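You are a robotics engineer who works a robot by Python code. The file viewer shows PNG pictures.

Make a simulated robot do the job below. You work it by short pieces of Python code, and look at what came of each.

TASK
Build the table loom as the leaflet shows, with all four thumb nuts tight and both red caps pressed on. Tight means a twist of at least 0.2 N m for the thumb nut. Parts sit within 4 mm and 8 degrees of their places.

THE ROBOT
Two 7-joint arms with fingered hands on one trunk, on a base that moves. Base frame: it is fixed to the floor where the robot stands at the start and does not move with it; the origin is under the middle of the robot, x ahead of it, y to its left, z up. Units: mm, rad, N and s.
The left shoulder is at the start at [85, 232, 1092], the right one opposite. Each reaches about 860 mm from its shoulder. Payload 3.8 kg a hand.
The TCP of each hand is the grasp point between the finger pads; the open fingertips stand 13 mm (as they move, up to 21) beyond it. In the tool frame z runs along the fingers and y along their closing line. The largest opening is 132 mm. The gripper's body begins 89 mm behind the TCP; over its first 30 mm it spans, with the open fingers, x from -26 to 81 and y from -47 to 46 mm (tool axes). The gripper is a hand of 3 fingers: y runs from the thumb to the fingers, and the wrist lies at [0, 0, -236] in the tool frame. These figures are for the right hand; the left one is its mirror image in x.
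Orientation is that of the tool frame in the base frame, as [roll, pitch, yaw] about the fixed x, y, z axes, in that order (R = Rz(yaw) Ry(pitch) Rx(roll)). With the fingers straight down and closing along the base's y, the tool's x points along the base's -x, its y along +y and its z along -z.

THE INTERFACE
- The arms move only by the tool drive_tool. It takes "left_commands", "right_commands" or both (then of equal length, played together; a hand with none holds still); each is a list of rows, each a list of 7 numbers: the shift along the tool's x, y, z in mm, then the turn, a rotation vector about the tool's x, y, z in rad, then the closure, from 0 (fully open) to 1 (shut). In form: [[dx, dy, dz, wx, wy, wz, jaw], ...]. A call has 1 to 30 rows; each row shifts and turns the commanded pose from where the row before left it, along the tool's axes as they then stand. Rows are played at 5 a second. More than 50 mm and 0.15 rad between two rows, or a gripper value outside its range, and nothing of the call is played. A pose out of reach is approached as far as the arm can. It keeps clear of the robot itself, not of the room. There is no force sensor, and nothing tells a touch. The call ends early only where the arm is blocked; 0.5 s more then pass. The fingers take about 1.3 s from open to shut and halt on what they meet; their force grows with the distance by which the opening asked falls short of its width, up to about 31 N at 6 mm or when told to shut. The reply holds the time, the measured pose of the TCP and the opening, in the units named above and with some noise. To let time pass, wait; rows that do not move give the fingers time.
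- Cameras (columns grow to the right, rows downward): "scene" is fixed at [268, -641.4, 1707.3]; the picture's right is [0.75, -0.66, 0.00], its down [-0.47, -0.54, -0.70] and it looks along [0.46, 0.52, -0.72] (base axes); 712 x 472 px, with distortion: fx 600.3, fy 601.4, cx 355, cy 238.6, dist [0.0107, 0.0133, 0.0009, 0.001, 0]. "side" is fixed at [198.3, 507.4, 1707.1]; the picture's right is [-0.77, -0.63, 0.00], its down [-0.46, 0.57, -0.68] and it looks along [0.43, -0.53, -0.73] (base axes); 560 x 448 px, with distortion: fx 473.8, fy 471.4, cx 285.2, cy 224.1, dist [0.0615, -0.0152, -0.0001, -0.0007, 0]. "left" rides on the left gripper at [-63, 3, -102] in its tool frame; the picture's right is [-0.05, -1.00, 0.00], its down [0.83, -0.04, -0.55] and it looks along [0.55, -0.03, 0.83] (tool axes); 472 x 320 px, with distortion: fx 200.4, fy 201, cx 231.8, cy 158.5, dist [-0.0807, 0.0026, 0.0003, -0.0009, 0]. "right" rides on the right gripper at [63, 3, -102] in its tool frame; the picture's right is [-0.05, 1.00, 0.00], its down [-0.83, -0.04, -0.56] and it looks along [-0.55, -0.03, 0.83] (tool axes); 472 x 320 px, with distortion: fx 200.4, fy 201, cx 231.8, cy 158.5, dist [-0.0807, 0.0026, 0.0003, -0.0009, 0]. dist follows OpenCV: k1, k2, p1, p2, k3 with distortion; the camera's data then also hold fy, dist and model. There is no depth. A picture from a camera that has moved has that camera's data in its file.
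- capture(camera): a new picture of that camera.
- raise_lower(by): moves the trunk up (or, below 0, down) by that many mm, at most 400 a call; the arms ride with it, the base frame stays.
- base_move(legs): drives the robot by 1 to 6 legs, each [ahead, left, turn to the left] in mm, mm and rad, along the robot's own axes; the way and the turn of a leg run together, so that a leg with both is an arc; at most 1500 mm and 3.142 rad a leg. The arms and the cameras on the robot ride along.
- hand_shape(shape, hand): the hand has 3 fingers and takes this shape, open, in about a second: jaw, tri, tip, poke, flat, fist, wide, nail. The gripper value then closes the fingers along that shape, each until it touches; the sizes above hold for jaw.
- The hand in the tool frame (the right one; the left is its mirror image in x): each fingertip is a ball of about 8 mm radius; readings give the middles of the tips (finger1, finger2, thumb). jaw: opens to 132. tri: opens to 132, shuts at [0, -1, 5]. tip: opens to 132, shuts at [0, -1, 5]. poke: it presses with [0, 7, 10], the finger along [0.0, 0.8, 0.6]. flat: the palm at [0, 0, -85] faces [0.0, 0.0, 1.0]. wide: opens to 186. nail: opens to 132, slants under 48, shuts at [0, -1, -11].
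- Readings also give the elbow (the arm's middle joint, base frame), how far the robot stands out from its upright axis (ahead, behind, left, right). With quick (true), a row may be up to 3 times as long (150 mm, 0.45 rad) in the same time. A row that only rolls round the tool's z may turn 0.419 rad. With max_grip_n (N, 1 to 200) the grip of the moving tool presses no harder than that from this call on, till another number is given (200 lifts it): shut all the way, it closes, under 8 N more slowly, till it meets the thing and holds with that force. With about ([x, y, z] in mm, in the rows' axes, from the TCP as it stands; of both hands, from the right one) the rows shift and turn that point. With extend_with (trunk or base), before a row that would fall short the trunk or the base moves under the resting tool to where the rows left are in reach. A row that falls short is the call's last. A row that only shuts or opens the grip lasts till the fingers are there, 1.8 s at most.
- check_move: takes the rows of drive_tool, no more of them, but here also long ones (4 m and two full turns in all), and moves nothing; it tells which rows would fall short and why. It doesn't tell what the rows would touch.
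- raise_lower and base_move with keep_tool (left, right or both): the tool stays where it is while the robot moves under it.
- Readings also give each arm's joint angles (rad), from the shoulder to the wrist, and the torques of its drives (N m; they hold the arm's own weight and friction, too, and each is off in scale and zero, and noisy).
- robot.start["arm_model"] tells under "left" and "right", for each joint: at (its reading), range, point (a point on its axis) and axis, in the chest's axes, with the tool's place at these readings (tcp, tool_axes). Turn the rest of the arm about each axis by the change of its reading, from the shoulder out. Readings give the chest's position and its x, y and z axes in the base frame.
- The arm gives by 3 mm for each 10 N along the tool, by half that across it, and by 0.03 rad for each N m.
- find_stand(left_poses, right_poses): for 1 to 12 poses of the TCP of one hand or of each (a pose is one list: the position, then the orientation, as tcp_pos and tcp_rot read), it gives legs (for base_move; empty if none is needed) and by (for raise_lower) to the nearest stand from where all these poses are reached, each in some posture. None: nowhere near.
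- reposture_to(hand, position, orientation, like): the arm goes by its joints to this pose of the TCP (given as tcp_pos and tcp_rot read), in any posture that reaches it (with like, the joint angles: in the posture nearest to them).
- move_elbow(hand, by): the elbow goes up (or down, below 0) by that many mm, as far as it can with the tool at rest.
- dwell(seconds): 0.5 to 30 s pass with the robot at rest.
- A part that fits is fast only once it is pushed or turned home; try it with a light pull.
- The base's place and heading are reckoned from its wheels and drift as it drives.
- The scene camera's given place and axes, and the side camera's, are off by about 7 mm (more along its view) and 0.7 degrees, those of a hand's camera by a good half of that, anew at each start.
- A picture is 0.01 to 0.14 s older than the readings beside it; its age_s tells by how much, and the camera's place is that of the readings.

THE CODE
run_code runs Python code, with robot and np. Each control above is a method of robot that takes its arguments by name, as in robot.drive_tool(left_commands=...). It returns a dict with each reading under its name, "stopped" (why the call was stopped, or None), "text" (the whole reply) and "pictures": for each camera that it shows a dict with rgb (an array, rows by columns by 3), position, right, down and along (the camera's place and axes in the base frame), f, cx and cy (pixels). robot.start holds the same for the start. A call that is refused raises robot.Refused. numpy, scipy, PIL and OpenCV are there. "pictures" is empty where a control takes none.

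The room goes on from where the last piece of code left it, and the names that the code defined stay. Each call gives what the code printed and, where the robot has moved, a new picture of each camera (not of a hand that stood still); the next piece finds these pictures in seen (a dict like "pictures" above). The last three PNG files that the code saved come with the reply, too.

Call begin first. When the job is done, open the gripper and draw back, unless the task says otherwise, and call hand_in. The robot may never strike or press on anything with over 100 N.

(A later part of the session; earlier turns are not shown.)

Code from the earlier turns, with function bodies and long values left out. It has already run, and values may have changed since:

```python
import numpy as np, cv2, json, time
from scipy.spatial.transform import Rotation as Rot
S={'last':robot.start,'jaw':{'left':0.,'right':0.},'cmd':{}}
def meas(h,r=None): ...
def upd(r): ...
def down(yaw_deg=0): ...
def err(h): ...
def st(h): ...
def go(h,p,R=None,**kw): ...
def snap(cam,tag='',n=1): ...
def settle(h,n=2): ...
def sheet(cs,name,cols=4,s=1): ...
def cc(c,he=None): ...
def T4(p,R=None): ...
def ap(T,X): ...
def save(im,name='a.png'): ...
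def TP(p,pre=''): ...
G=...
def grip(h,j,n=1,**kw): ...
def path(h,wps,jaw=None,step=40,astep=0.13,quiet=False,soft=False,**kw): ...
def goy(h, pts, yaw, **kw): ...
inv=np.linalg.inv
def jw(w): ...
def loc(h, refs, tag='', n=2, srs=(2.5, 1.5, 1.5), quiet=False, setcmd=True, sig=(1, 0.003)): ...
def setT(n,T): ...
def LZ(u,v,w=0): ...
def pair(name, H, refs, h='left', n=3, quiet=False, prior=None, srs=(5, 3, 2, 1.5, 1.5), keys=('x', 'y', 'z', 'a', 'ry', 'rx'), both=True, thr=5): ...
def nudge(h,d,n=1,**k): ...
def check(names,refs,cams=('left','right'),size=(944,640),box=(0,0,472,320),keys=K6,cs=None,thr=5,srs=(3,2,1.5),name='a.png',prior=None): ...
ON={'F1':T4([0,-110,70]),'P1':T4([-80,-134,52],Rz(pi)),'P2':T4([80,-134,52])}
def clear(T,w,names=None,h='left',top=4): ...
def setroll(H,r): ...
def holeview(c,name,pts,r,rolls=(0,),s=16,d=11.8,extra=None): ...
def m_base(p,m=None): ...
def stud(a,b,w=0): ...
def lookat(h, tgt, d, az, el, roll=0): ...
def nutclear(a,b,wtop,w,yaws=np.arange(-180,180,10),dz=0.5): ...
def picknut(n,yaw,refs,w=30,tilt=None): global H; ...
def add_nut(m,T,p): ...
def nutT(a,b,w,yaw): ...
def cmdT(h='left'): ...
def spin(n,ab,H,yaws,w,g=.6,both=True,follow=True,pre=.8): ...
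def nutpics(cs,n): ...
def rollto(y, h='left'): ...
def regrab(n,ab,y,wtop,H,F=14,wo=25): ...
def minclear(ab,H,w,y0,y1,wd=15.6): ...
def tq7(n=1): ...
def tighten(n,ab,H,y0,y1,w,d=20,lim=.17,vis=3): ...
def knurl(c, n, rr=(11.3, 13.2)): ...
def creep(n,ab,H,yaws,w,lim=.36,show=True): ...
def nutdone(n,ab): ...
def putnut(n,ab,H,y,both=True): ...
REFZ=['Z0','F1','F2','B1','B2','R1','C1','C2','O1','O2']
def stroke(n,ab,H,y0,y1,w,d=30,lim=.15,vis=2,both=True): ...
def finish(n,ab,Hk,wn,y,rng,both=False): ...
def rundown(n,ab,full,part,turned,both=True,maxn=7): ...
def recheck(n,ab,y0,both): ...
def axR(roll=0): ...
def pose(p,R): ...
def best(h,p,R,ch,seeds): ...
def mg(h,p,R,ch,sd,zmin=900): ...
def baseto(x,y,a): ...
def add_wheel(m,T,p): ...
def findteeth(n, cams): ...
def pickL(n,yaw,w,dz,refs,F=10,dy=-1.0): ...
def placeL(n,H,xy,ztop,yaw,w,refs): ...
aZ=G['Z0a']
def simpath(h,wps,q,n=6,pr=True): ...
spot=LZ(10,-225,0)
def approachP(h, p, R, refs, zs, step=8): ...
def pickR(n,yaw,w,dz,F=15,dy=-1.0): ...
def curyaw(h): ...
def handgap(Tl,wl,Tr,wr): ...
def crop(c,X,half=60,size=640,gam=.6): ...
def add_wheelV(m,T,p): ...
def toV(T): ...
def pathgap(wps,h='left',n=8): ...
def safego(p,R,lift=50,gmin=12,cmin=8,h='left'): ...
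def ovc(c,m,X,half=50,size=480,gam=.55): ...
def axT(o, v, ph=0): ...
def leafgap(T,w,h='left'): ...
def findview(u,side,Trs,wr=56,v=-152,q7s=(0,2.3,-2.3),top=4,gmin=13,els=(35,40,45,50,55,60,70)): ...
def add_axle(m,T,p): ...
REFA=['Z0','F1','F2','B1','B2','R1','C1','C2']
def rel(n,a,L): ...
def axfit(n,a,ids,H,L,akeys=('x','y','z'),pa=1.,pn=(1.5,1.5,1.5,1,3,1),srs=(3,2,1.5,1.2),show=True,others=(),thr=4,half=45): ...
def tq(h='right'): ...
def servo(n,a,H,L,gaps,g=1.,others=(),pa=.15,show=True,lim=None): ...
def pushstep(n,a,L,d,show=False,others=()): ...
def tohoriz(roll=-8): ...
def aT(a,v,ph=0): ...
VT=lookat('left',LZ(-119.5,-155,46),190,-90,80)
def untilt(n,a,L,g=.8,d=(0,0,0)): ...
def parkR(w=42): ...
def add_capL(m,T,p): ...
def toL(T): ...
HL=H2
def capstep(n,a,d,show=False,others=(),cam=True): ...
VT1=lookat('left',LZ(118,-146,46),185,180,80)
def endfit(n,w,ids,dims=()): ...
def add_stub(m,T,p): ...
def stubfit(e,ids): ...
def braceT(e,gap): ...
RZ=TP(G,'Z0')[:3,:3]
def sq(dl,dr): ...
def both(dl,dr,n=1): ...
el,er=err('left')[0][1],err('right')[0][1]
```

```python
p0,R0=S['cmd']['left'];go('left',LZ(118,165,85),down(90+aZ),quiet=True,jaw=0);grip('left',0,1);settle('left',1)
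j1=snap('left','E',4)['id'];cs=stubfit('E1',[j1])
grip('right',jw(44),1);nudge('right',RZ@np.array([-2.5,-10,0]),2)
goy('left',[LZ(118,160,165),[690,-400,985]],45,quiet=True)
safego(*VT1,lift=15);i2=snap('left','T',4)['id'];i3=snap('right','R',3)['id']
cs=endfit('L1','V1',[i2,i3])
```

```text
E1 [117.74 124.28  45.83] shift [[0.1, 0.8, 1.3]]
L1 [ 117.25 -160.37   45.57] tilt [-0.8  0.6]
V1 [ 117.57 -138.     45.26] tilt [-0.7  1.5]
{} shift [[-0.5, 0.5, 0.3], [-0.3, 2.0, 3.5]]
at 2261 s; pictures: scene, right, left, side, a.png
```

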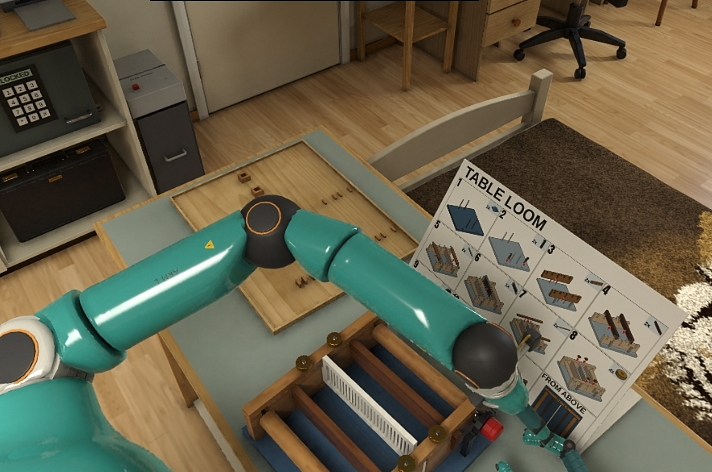

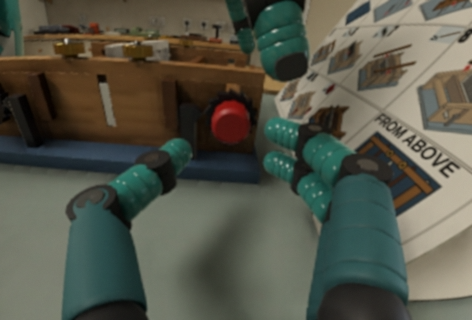

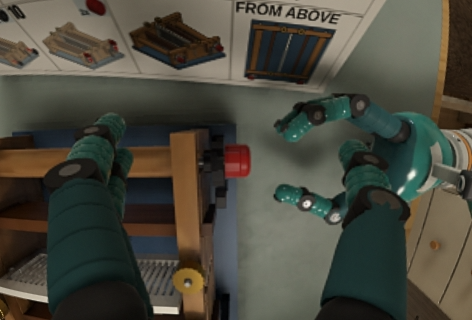

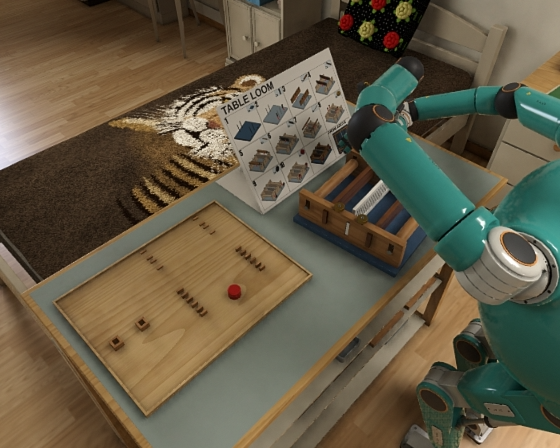

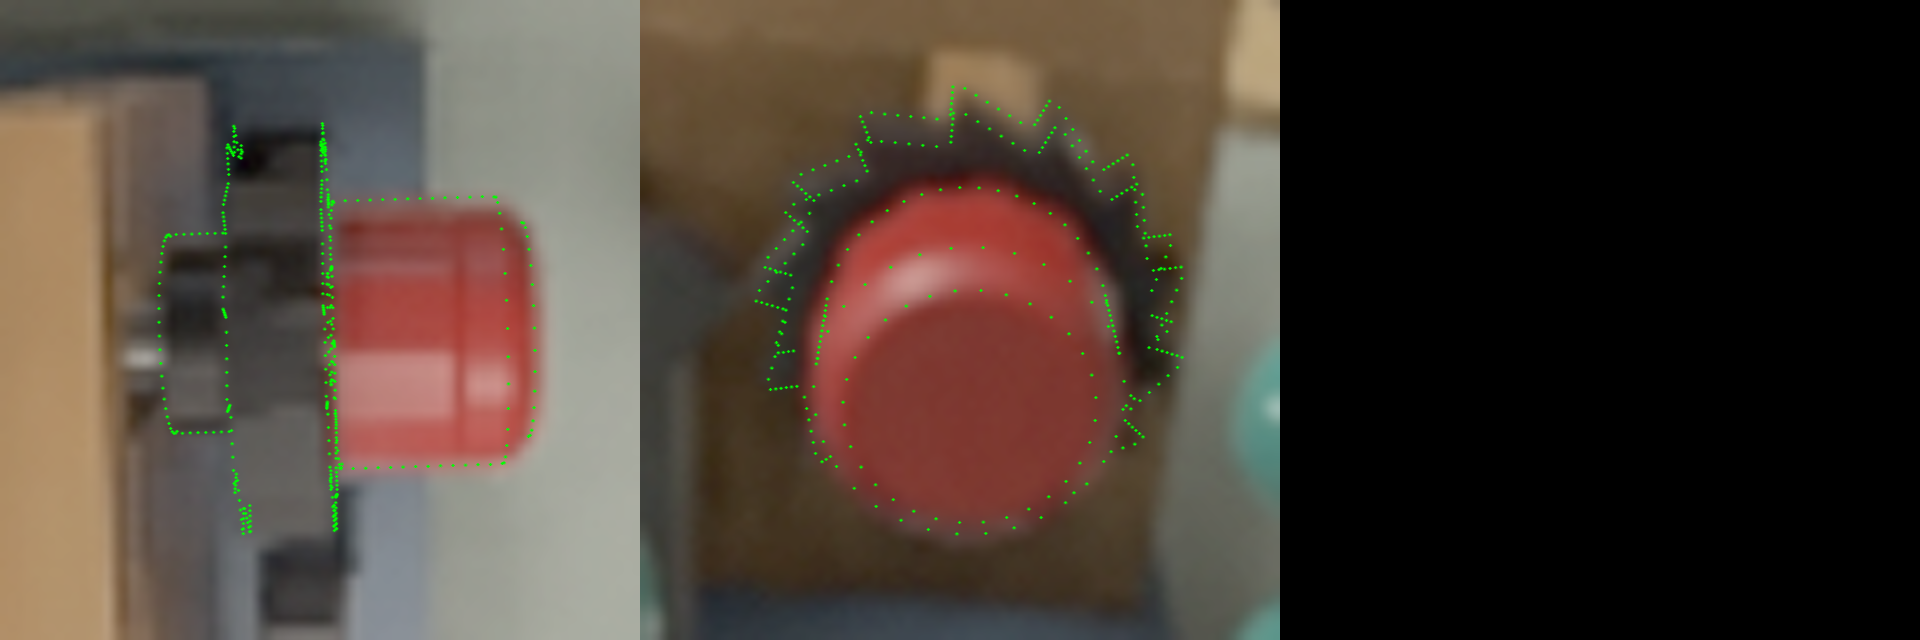

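```python
def regripcap(n,a,w):
    c,T=loc('right',REFA+[n],srs=(4,2.5,1.5),setcmd=False,quiet=True);e=ap(inv(T),TP(G,n)[:3,3]);print('cap in tool',e)
    R=S['cmd']['right'][1];nudge('right',R@np.array([e[0],e[1]-1.5,e[2]-8]),4);settle('right',2)
    c,T=loc('right',REFA+[n],setcmd=False,quiet=True);e=ap(inv(T),TP(G,n)[:3,3]);print('cap in tool',e)
    nudge('right',R@np.array([.8*e[0],.8*(e[1]-1.5),e[2]+2]),4);settle('right',2)
    c,T=loc('right',REFA+[n],setcmd=False,quiet=True);print('cap in tool',ap(inv(T),TP(G,n)[:3,3]),tq()[:4],err('right')[0].round(1))
    grip('right',1,1,max_grip_n=5);grip('right',1,1,max_grip_n=10);settle('right',1);print(S['last']['right_gripper_width'],tq()[:4],err('right')[0].round(1),meas('right')[0])
def pull(a,ds,cam=True):
    ims=[crop(cc(snap('left','',3)),TP(G,a)[:3,3],40,size=480)]
    for d in ds:
        nudge('right',TP(G,a)[:3,:3]@np.array([0,d,0]),1);settle('right',2);print(d,tq()[:4],err('right')[0].round(1),meas('right')[0],S['last']['right_gripper_width'])
        ims.append(crop(cc(snap('left','',3)),TP(G,a)[:3,3],40,size=480))
    sheet(ims,'a.png',4)
print(handgap(cmdT('left'),131,aT('A1',-160)@inv(HL),50))
regripcap('L1','A1','V1');pull('A1',[-1.5,-1.2])
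```

```text
(20.7, 'thumb', 'cam')
cap in tool [-1.94  2.06 38.52]
cap in tool [-0.07  1.39  8.2 ]
cap in tool [ 3.64  1.27 -1.35] [16.85  6.2   5.01 -0.54] [-0.1  0.4  0.6]
22.3 [16.8   5.3   5.13 -0.52] [-0.1 -0.   0.6] [ 698.6 -474.8  861.2]
-1.5 [16.28  6.81  4.84 -0.82] [-0.1  0.8  0.6] [ 698.7 -475.5  861.2] 22.3
-1.2 [16.94  7.62  5.54 -1.12] [-1.1  0.9  1.9] [ 697.7 -476.6  862.5] 22.5
at 2269 s; pictures: scene, right, side, a.png
```

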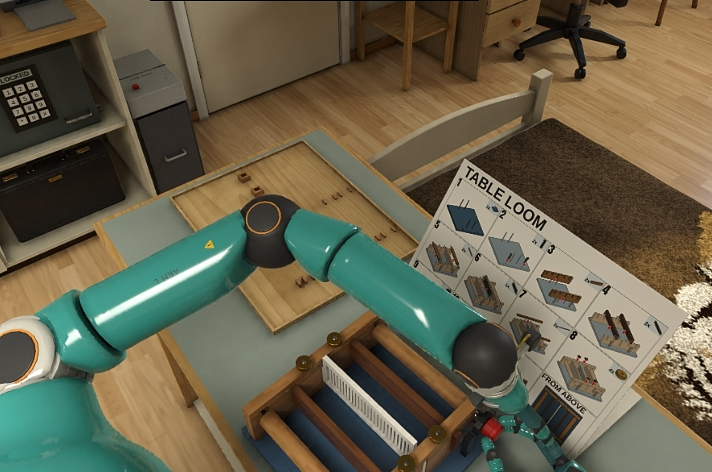

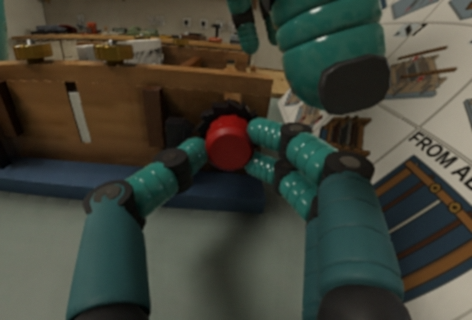

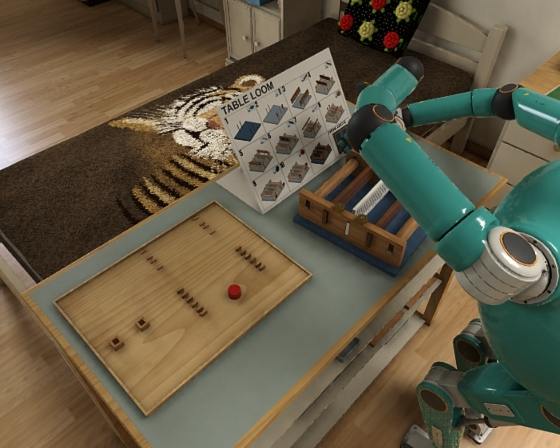

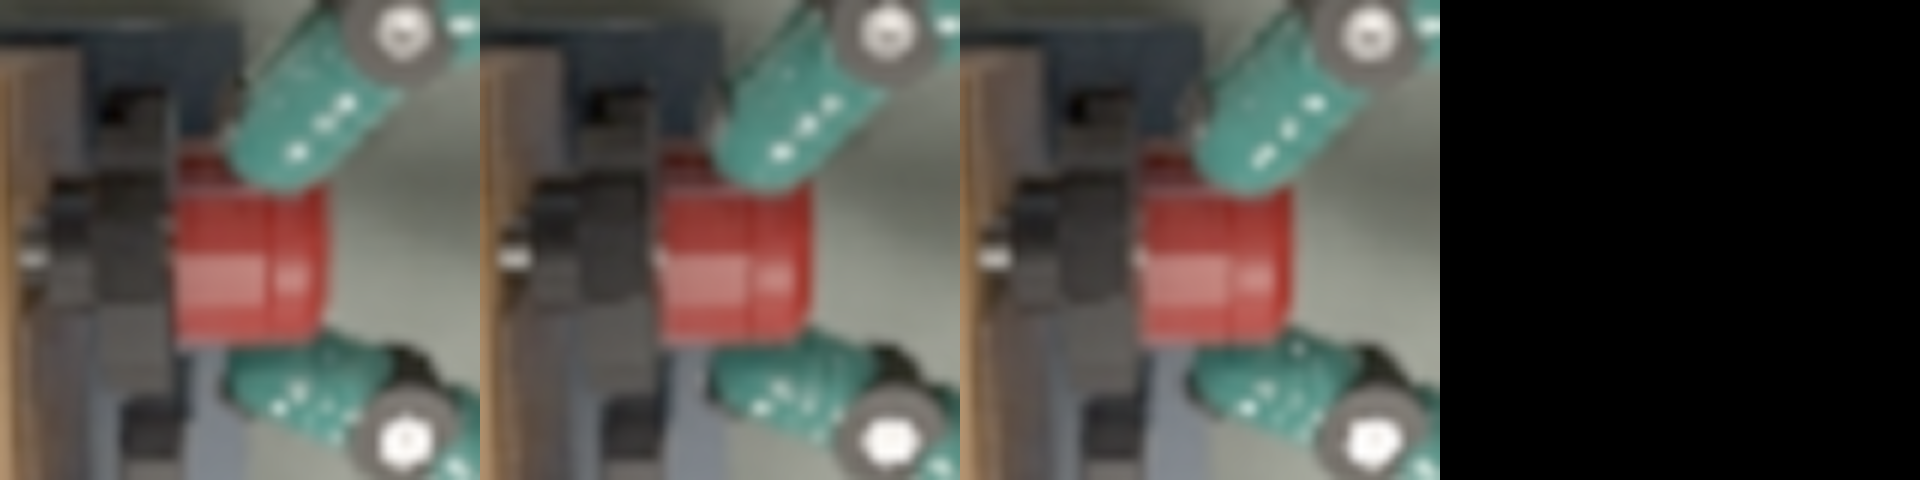

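```python
pull('A1',[-1.1,-1.1])
```

```text
-1.1 [16.41  8.04  5.06 -1.39] [-1.1  1.6  1.8] [ 697.7 -477.   862.4] 22.1
-1.1 [15.8   8.94  4.75 -1.79] [-0.4  3.5  0.8] [ 698.4 -476.2  861.4] 22.0
at 2270 s; pictures: scene, side, a.png
```

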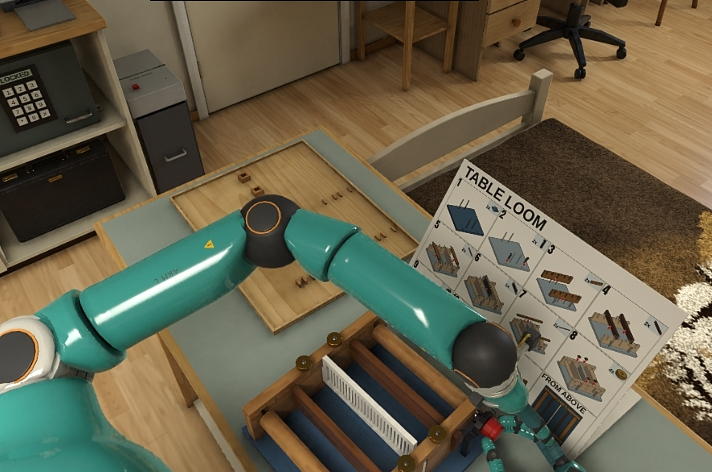

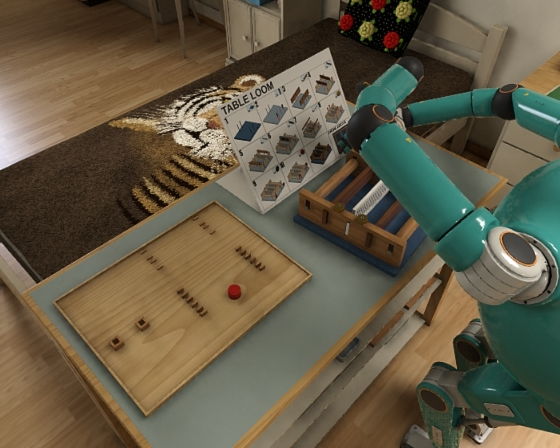

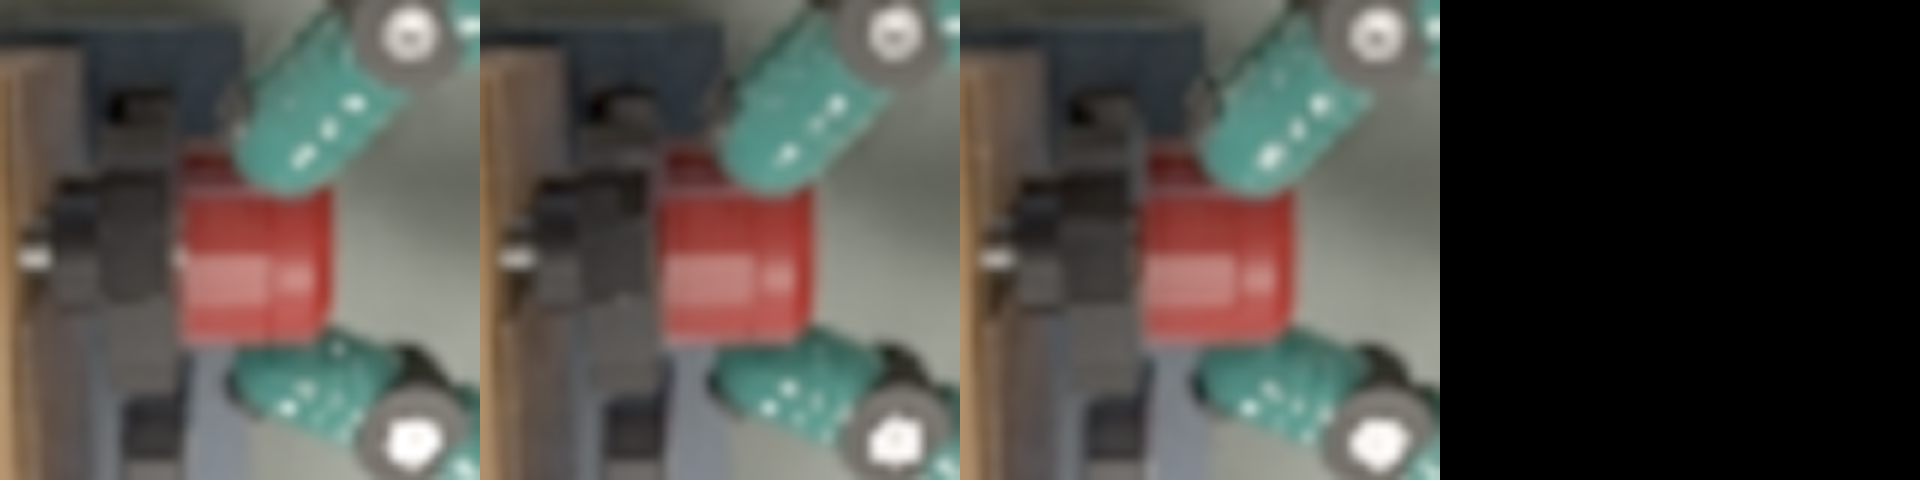

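```python
pull('A1',[2.5,2,1.5,1.2])
nudge('right',TP(G,'A1')[:3,:3]@np.array([0,-1.1,0]),1);settle('right',1)
grip('right',jw(44),1,max_grip_n=8);settle('right',1)
nudge('right',TP(G,'A1')[:3,:3]@np.array([0,-30,0]),5);settle('right',1)
i2=snap('left','T',4)['id'];i3=snap('right','R',3)['id']
cs=endfit('L1','V1',[i2,i3])
```

```text
2.5 [16.48  7.49  4.65 -1.15] [-0.3  1.4  0.7] [ 698.5 -475.8  861.3] 22.0
2 [17.14  5.43  5.11 -0.18] [-0.9  0.4  1.5] [ 697.9 -474.8  862.1] 22.0
1.5 [17.06  4.91  5.3   0.29] [-0.1 -1.4  1.5] [ 698.6 -475.1  862.1] 21.9
1.2 [17.15  4.57  5.12  0.85] [-0.1 -2.2  1.4] [ 698.6 -474.7  862. ] 22.3
L1 [ 117.   -160.18   45.58] tilt [-0.3  1. ]
V1 [ 117.67 -137.79   45.33] tilt [-0.9  1.1]
{} shift [[0.2, 0.1, -0.2], [-0.6, 0.9, 1.8]]
at 2278 s; pictures: scene, right, side, a.png
```

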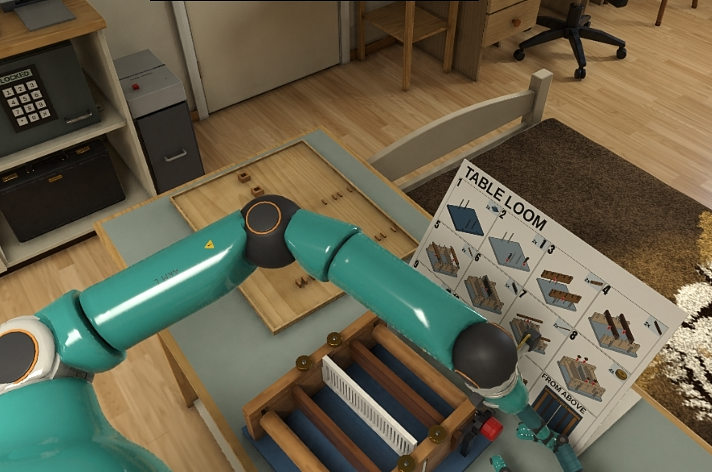

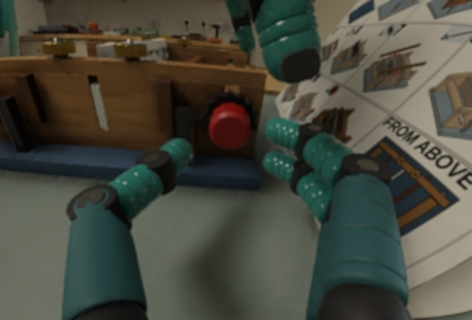

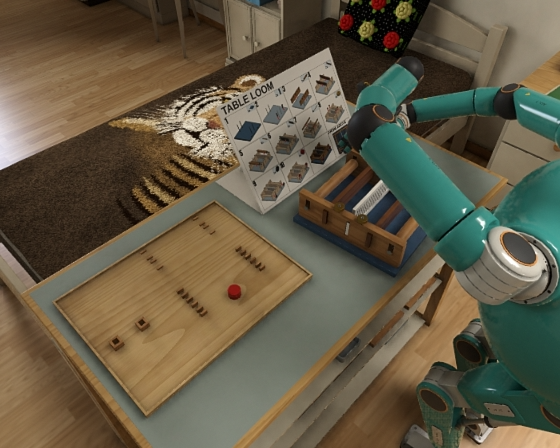

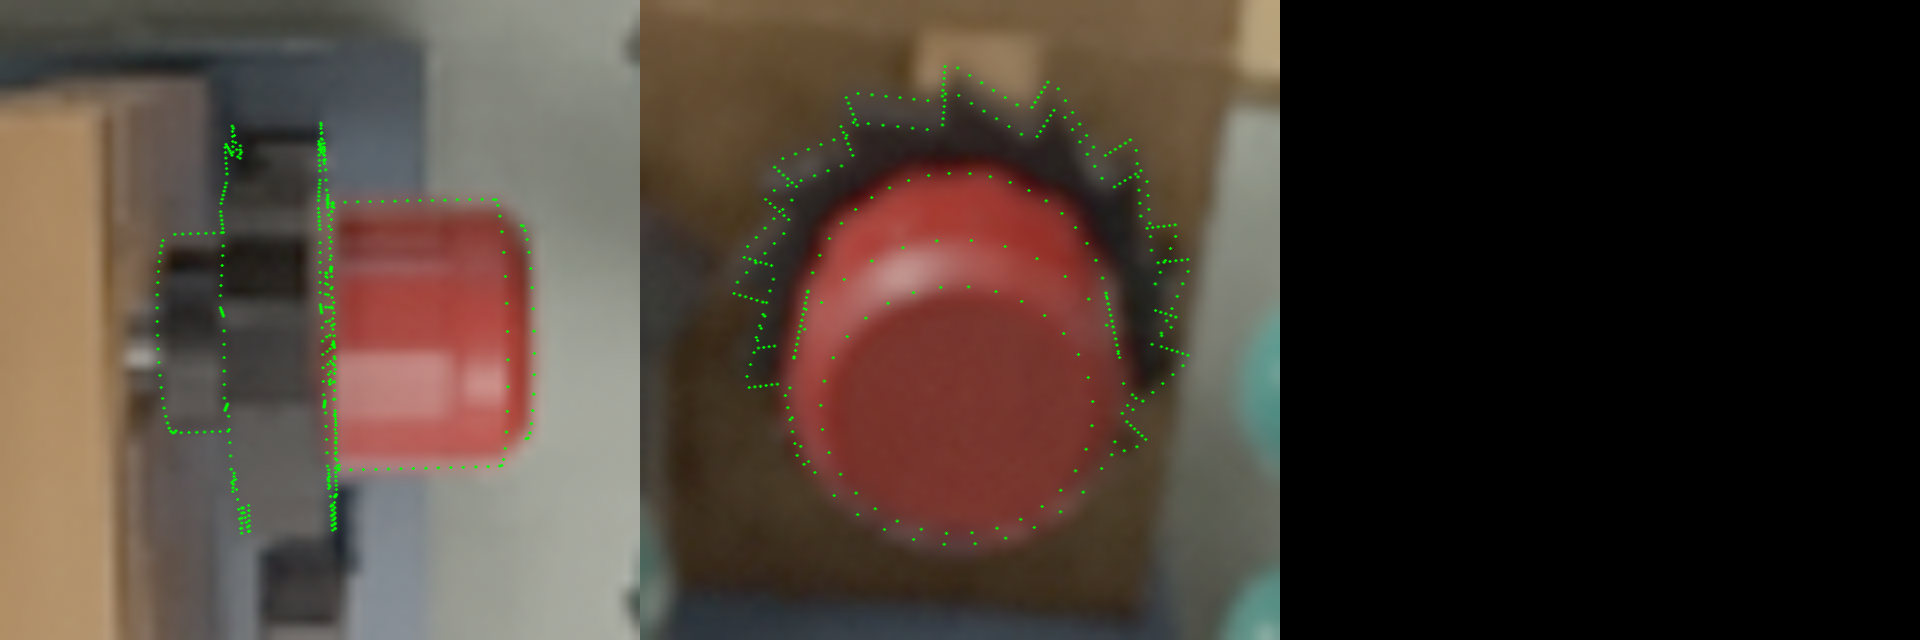

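```python
Zi=inv(TP(G,'Z0'));ON['L1']=Zi@TP(G,'L1');ON['V1']=Zi@TP(G,'V1')
p0,R0=S['cmd']['left'];path('left',[(p0+[0,0,55],R0),([660,-300,1000],down(-5))],quiet=True)
parkR()
goy('left',[[670,-50,990],[*TP(G,'K1')[:2,3],890]],-5,jaw=jw(42),quiet=True);settle('left',1)
cs=check(['K1'],['T0'],cs=[{**cc(snap('left','',3)),'sig':(2,.003)}],keys=('x','y'),srs=(4,2.5,1.5))
HK,img=pickL('K1',-5,42,-1.5,['T0'],F=10)
save(img,'a.png')
```

```text
right pos [ 529.6 -752.  1011.5] err [-0.4 -2.   1.5] [-0.01 -0.25  0.09] w 42.2 q [ 1.99  1.8  -1.17  1.87 -1.22  1.78  1.71] t 2287.2
[261.9, -862.7, 1173.5]
K1 on base [114.51 404.3    8.5 ] [-2.08  0.    0.  ]
[(5.7, 'floor', ''), (7.0, 'K1', 'thumb'), (7.4, 'K1', 'finger'), (68.9, 'T0', 'finger')]
25 off [-0.55 -0.3  -0.41] [-0.37 -0.01  0.05]
12 off [ 1.48  1.   -1.08] [ 0.3  -0.08  0.05]
4 off [-0.26  0.74 -0.23] [ 0.33 -0.07  0.02]
before [-0.44  0.3  -1.54]
23.1 [[-12.3, 19.1, 4.3], [12.6, 18.7, 5.2], [0.0, -20.4, 4.9]]
held [ 0.21  0.84 -1.04] -0.355557132056993 0.7518168351962058
at 2299 s; pictures: scene, right, left, side, a.png
```

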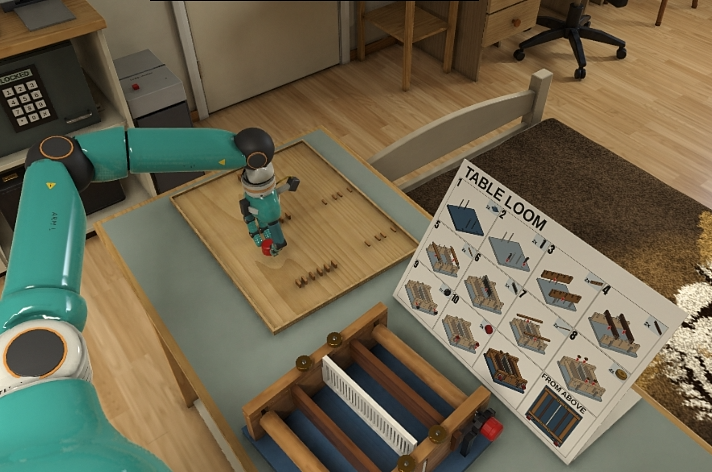

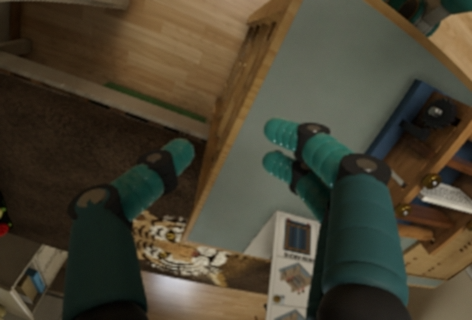

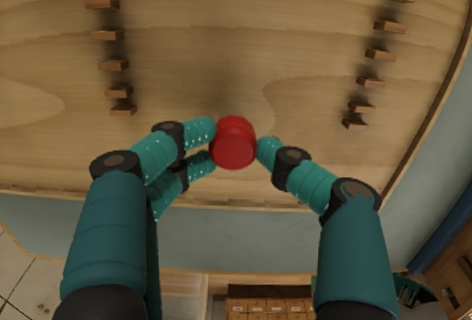

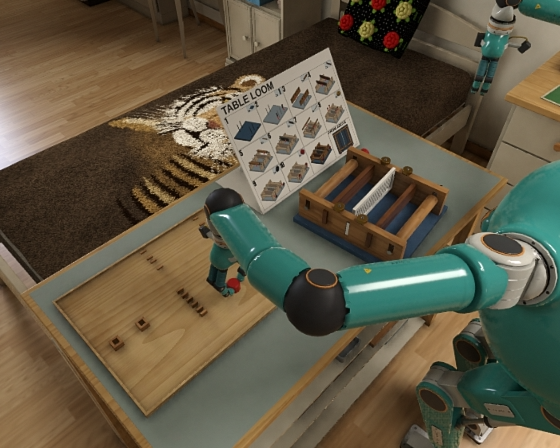

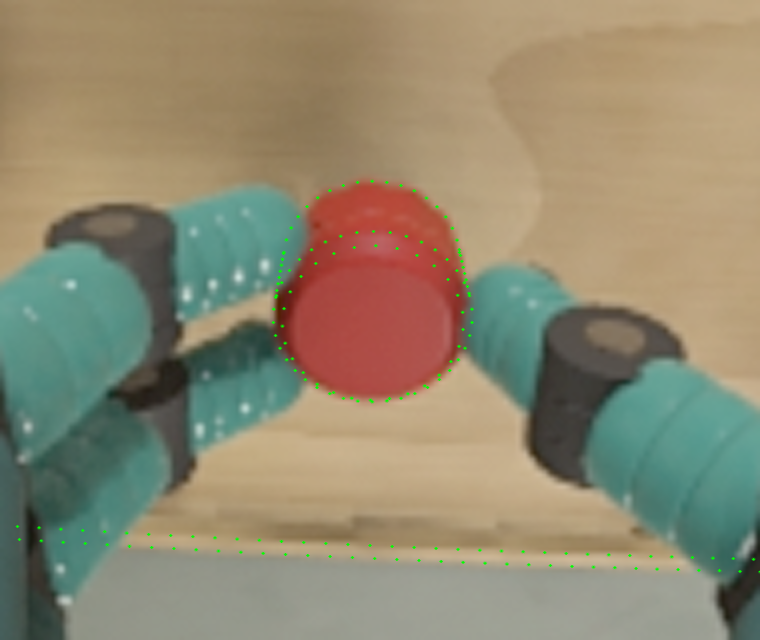

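```python
p0=S['cmd']['left'][0]
goy('left',[p0+[0,0,40],[660,0,975],[610,-300,975],[spot[0],spot[1],975],[spot[0],spot[1],880]],-5,quiet=True);settle('left',1)
cs,T,H2=pair('K1',HK,REFZ,both=False,prior=(1.5,1.5,.6,.01,1,1),quiet=True);print(H2[:3,3])
img1=placeL('K1',H2,spot[:2],823.4,-5,42,REFZ)
goy('left',[[spot[0],spot[1],975],[600,-330,990]],60,jaw=0,quiet=True)
pw=TP(G,'K1')[:3,3]
goy('right',[[560,-620,990],pw+[0,0,70]],20,quiet=True);settle('right',1);st('right')
HR,img=pickR('K1',20,42,-2.,F=13)
sheet([img1,img],'a.png',2)
```

```text
[ 0.41  0.77 -0.88]
tq 16.88 17.25 [ 1.16 -1.14  0.58]
K1 on base [  11.42 -225.73    4.4 ] [-2.1  0.   0. ]
K1 [ 593.64 -542.96  823.4 ]
right pos [ 591.  -543.   894.9] err [-2.64 -0.04  1.5 ] [-0.05 -0.14  0.14] w 42.2 q [ 1.95  1.24 -1.28  1.96 -1.42  1.55  2.28] t 2316.2
25 off [-1.14 -0.29  1.75] [-0.22 -0.14  0.29] meas [-2.18 -0.    1.5 ]
12 off [ 0.73  0.55 -0.48] [-0.35 -0.15  0.23] meas [ 0.52 -0.1  -0.4 ]
4 off [0.68 0.6  0.56] [-0.23 -0.19  0.22] meas [1.32 0.7  1.1 ]
before [-0.25  2.13 -2.4 ] [ 594.3 -544.4  822. ]
24.0 [[12.5, 19.1, 4.4], [-11.6, 19.5, 4.4], [0.0, -18.8, 3.5]]
held [-0.08  2.23 -1.94] -0.2582018467778831 -0.16669926658903428
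at 2325 s; pictures: scene, right, left, side, a.png
```

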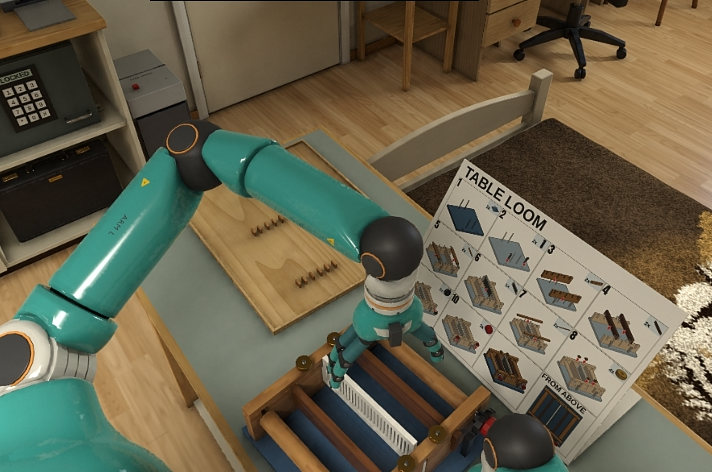

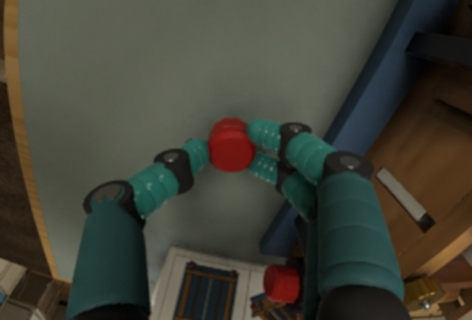

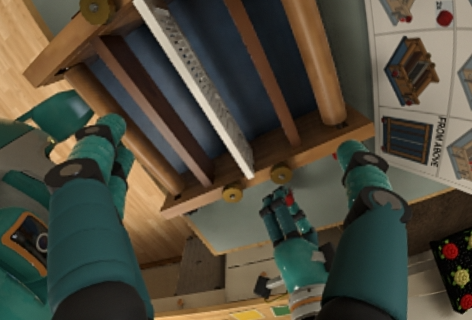

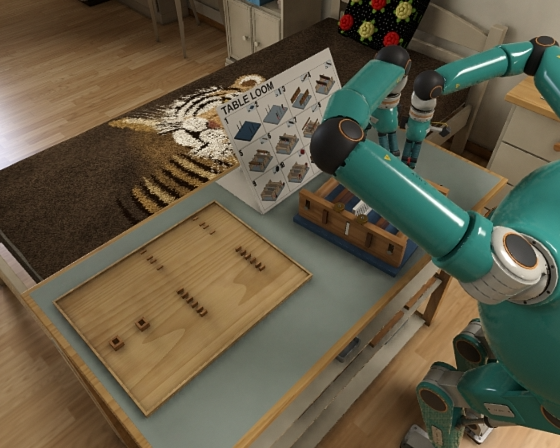

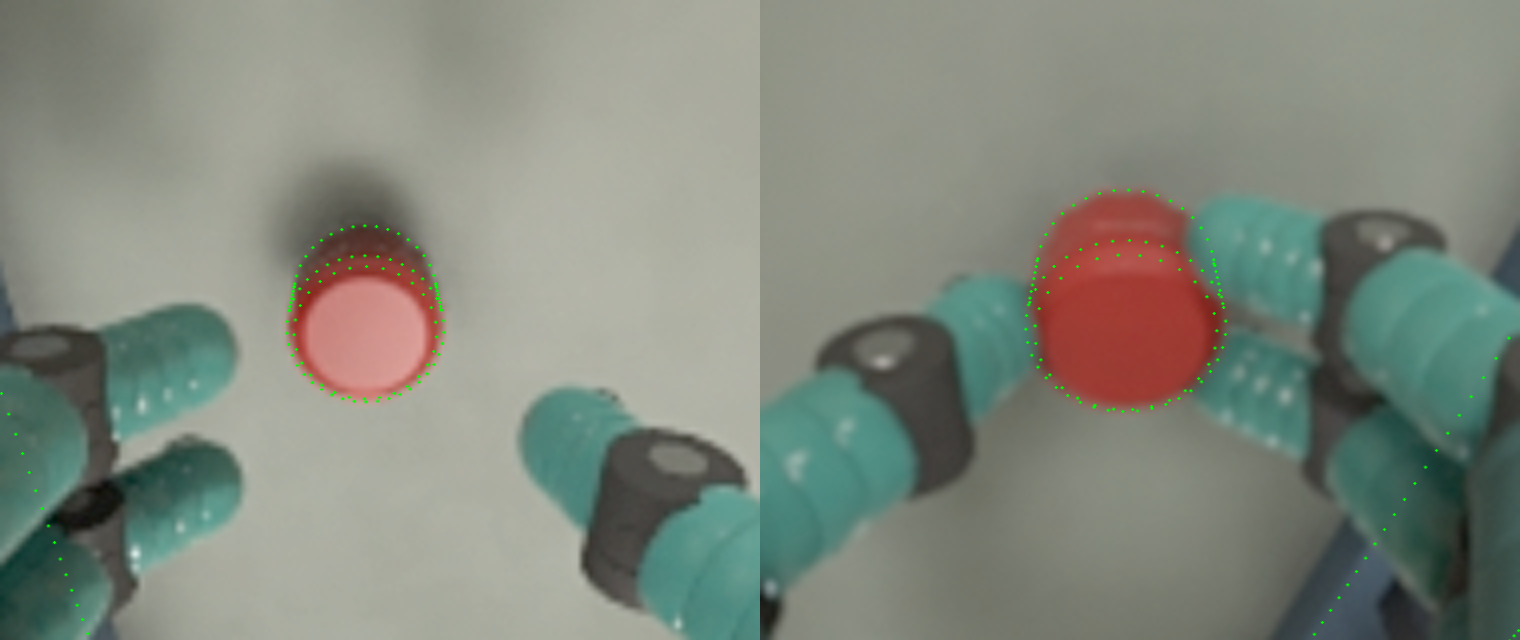

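```python
tohoriz()
setT('L2',toL(cmdT('right')@HR)@T4([0,-1.2,0]));HL=inv(cmdT('right'))@TP(G,'L2')
Tt=aT('A2',-183,0)@inv(HL);print(Tt[:3,3],np.degrees(Rot.from_matrix(axR().T@Tt[:3,:3]).as_rotvec()))
print(clear(aT('A2',-159.5,0)@inv(HL),31,h='right'))
w=[(Tt[:3,3]+[0,-20,70],Tt[:3,:3]),(Tt[:3,3]+[0,-5,25],Tt[:3,:3])];print(pathgap(w,'right'))
path('right',w,step=25);print(S['last']['right_elbow'])
go('right',Tt[:3,3],Tt[:3,:3],step=8)
Trs=[aT('A2',v,0)@inv(HL) for v in(-183,-159)]
VA=findview(-118.8,1,Trs,wr=42,top=3)
safego(*VT);iA=snap('left','A',4)['id']
safego(*VA[0]);iB=snap('left','B',4)['id'];iR=snap('right','R',4)['id'];st('left');st('right')
cs,H2=axfit('L2','A2',[iA,iB,iR],HL,G['lh'],pn=(1.5,1.5,1.5,1,.01,1),others=['V2'],pa=.8)
```

```text
right pos [ 592.1 -551.9  969.6] err [-0.27  0.35  0.6 ] [ 0.02 -0.35  0.  ] w 23.9 q [ 1.57  1.52 -1.46  1.62  0.23  1.27  2.54] t 2332.2
[330.5, -854.7, 1088.6]
[ 461.4  -499.31  865.06] [ 0.19  0.04 -8.  ]
[(2.7, 'floor', ''), (6.5, 'V2', 'finger'), (7.4, 'P1', 'finger'), (7.4, 'V2', 'thumb')]
((170.8, 'thumb', 'finger'), (30.8, 'O2', 'finger'))
right pos [ 460.8 -503.8  889.5] err [-0.6   0.51 -0.56] [ 0.06 -0.24 -0.06] w 23.9 q [ 1.31  1.64 -1.52  2.05  0.24  1.03  2.16] t 2334.3
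[281.5, -874.3, 1083.6]
right pos [ 461.  -499.4  863.1] err [-0.4  -0.09 -1.96] [ 0.   -0.24  0.05] w 23.9 q [ 1.32  1.57 -1.58  2.    0.25  1.03  2.1 ] t 2335.4
239 (-150, 40, 0, 190, 44) [ 512. -444.  906.] [ 2.18  0.6  -1.4   1.69 -1.14  1.34  0.52] 0.66
254 (-180, 40, 20, 210, 40) [ 534. -453.  919.] [ 2.34  0.48 -1.58  1.42 -0.93  1.43 -0.18] 0.57
255 (-150, 45, 0, 190, 49) [ 508. -446.  911.] [ 2.23  0.58 -1.42  1.71 -1.18  1.36  0.58] 0.64
left pos [ 513.9 -444.8  906.7] err [ 2.17 -0.34  0.82] [ 0.11 -0.22 -0.18] w 130.1 q [ 2.17  0.6  -1.38  1.68 -1.16  1.37  0.52] t 2340.1
right pos [ 461.7 -499.5  863.8] err [ 0.3  -0.19 -1.26] [-0.   -0.24  0.05] w 23.9 q [ 1.32  1.58 -1.58  2.01  0.25  1.02  2.1 ] t 2340.1
mouth vs axle end [ -0.78 -10.09   0.36] tilt [-0.84 -0.54] | axle [-118.   -149.51   46.28] | face v -181.09 | in hand [ 0.04  1.96 -2.86]
at 2340 s; pictures: scene, right, left, side, a.png
```

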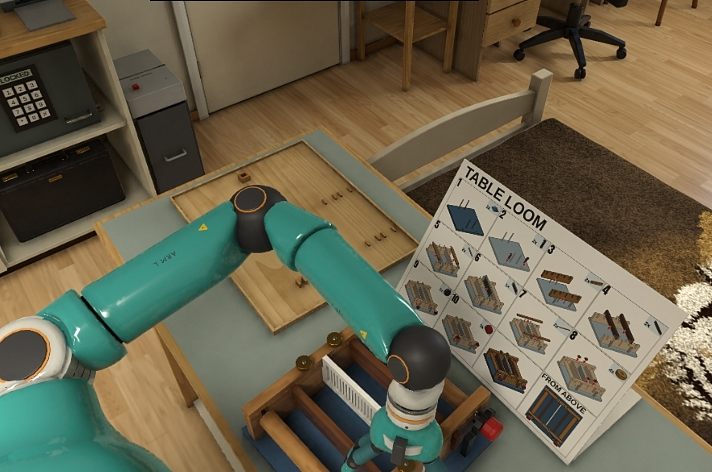

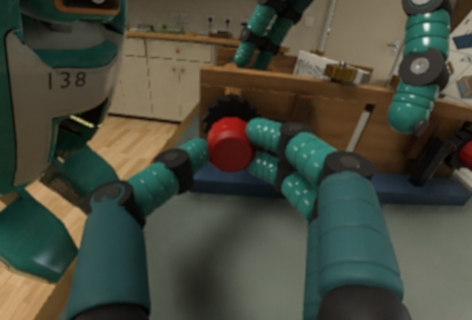

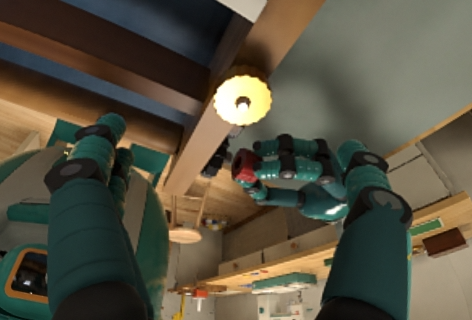

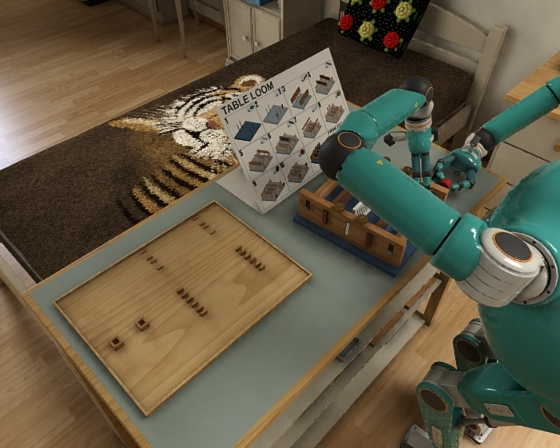

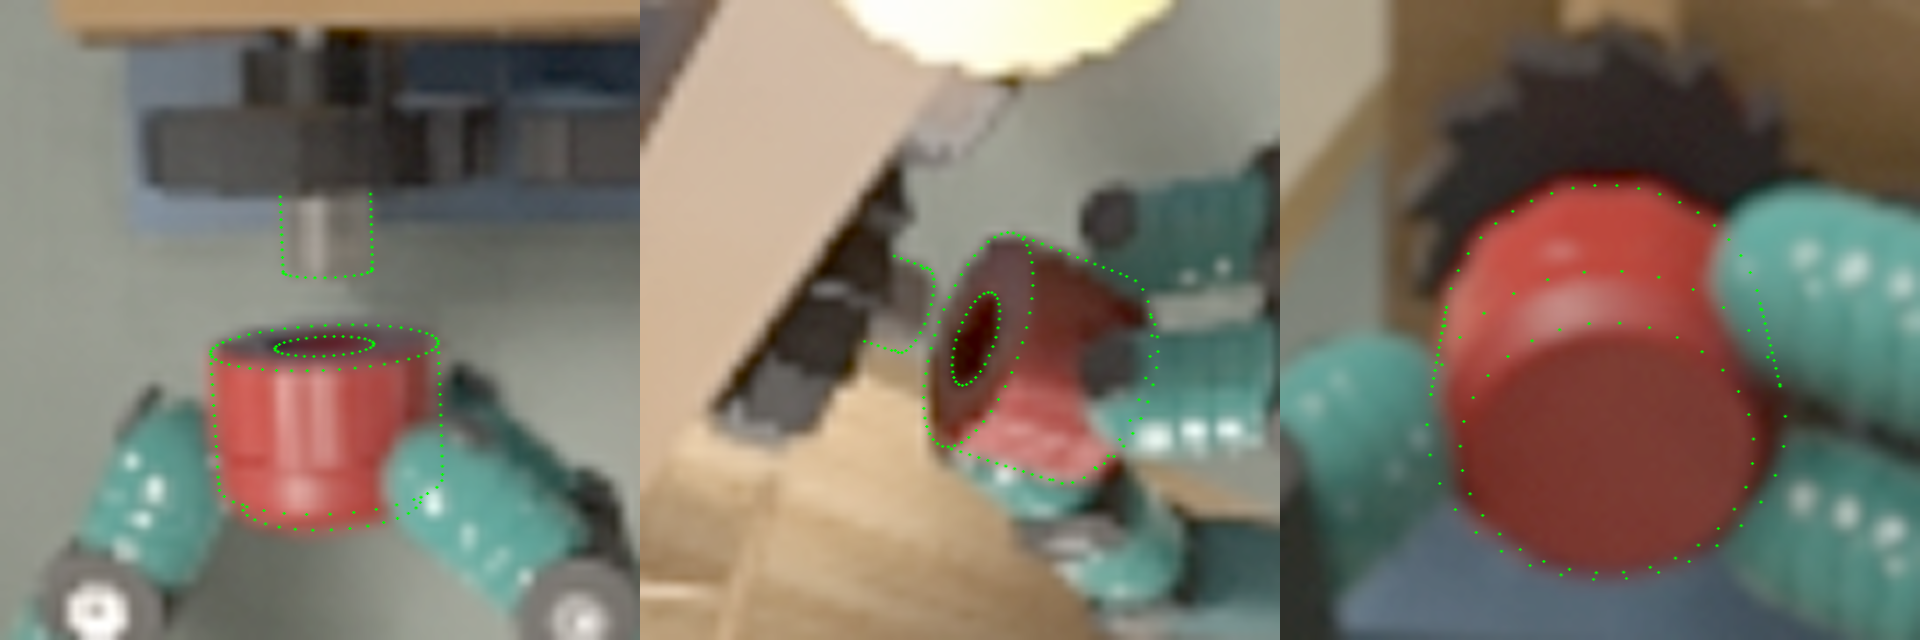

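```python
HL=H2;LH=G['lh']
untilt('L2','A2',LH,d=(.7,2,-.3))
ids=[snap('left','B',3)['id'],snap('right','R',3)['id']]
cs,H2=axfit('L2','A2',ids,HL,LH,pa=.1,pn=(1,1,1,.4,1,.4),show=False,others=['V2'])
cs,H2=servo('L2','A2',HL,LH,[-5,-2.],g=.7,others=['V2'],pa=.1)
```

```text
mouth vs axle end [-0.22 -8.96  0.49] tilt [-0.02 -0.1 ] | axle [-118.01 -149.5    46.28] | face v -179.95 | in hand [-0.16  2.08 -2.99]
-5 tq [8.86 6.91 4.23 1.14] mouth vs axle end [-0.32 -4.19  0.16] tilt [-0.06 -0.1 ] | axle [-118.   -149.51   46.28] | face v -175.2 | in hand [-0.13  2.07 -2.84]
-2.0 tq [8.99 6.67 4.1  1.19] mouth vs axle end [-0.45 -2.46 -0.27] tilt [-0.14 -0.06] | axle [-118.   -149.51   46.28] | face v -173.46 | in hand [-0.09  2.08 -3.09]
at 2344 s; pictures: scene, right, side, a.png
```

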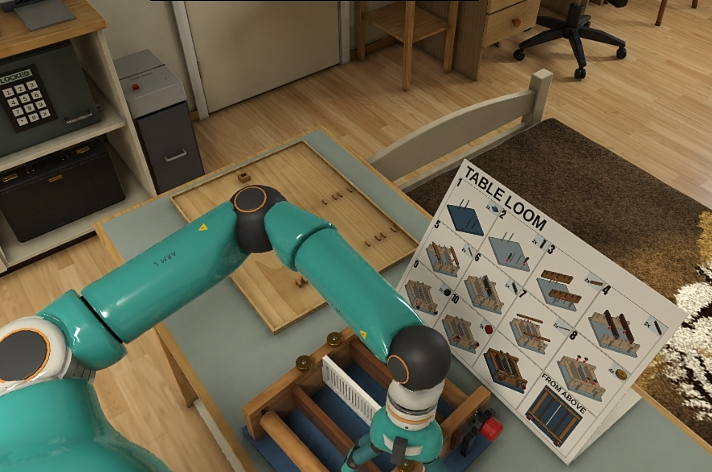

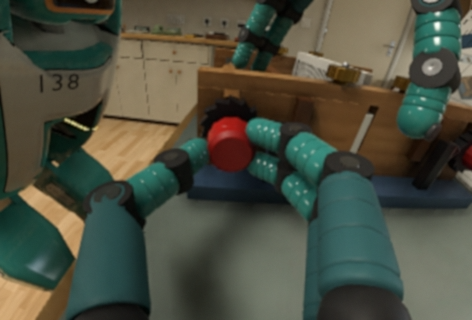

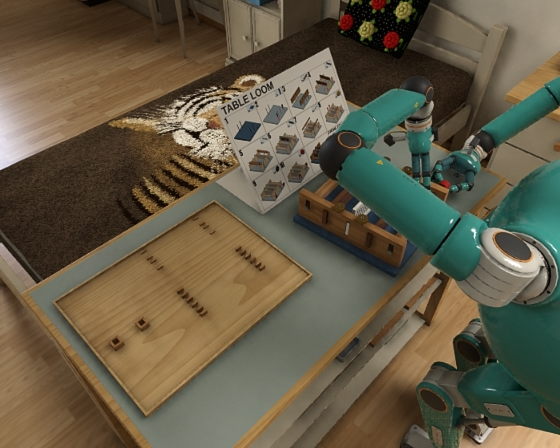

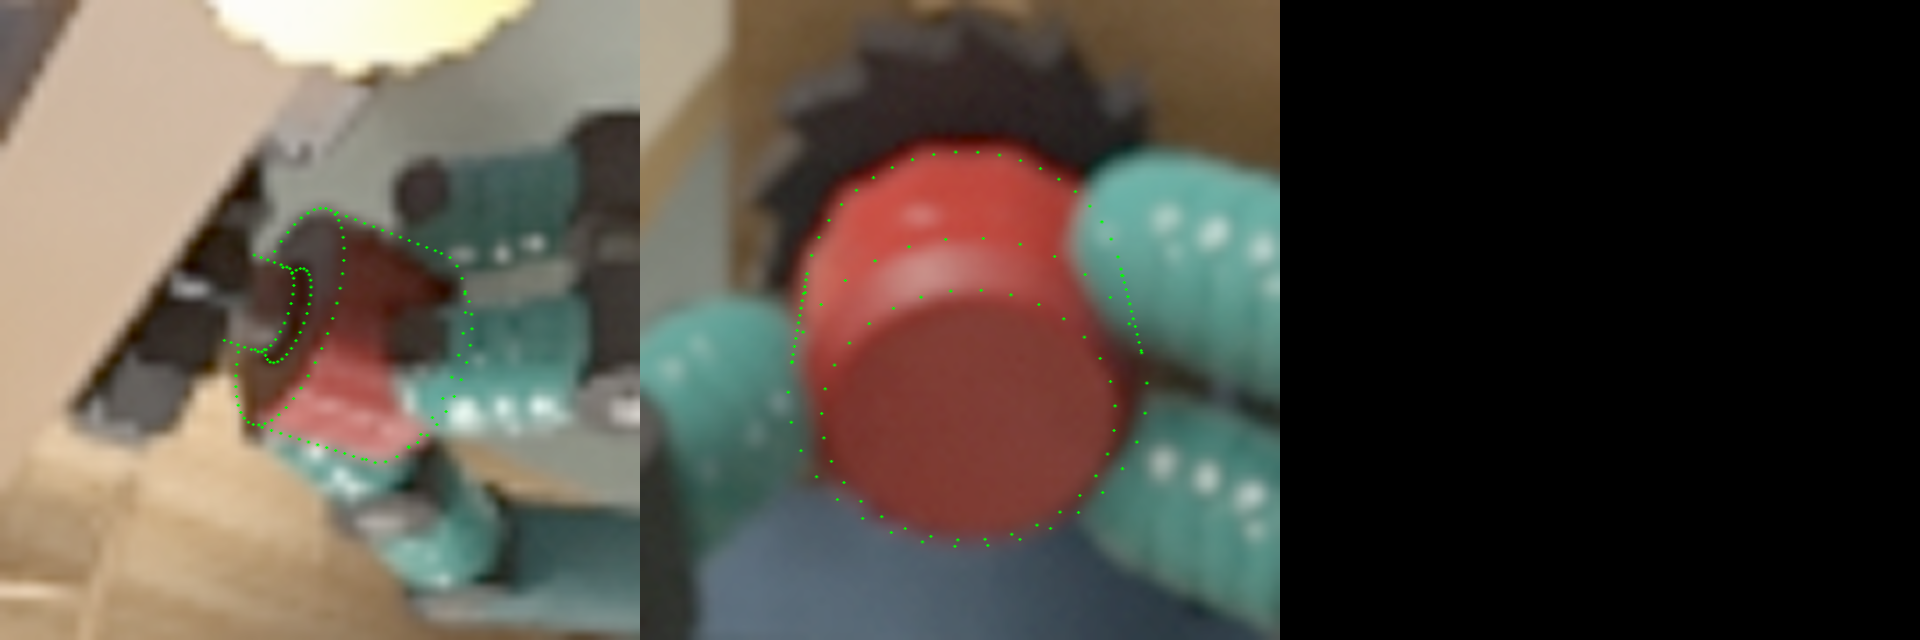

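```python
cs,H2=servo('L2','A2',HL,LH,[1.2,3.8],g=.8,others=['V2'],pa=.1,lim=1.4);print(err('right')[0],meas('right')[0],S['last']['right_gripper_width'])
```

```text
1.2 tq [9.03 7.22 4.23 1.21] mouth vs axle end [ 0.61  0.85 -0.55] tilt [-0.05  0.13] | axle [-118.   -149.51   46.28] | face v -170.15 | in hand [-0.01  1.87 -3.63]
3.8 tq [9.04 6.53 4.13 1.32] mouth vs axle end [-0.23  3.85 -0.47] tilt [-0.01  0.14] | axle [-118.   -149.51   46.28] | face v -167.15 | in hand [-0.26  1.82 -3.12]
[ 1.28 -0.68 -1.01] [ 463.1 -485.2  863.8] 22.4
at 2346 s; pictures: scene, right, side, a.png
```

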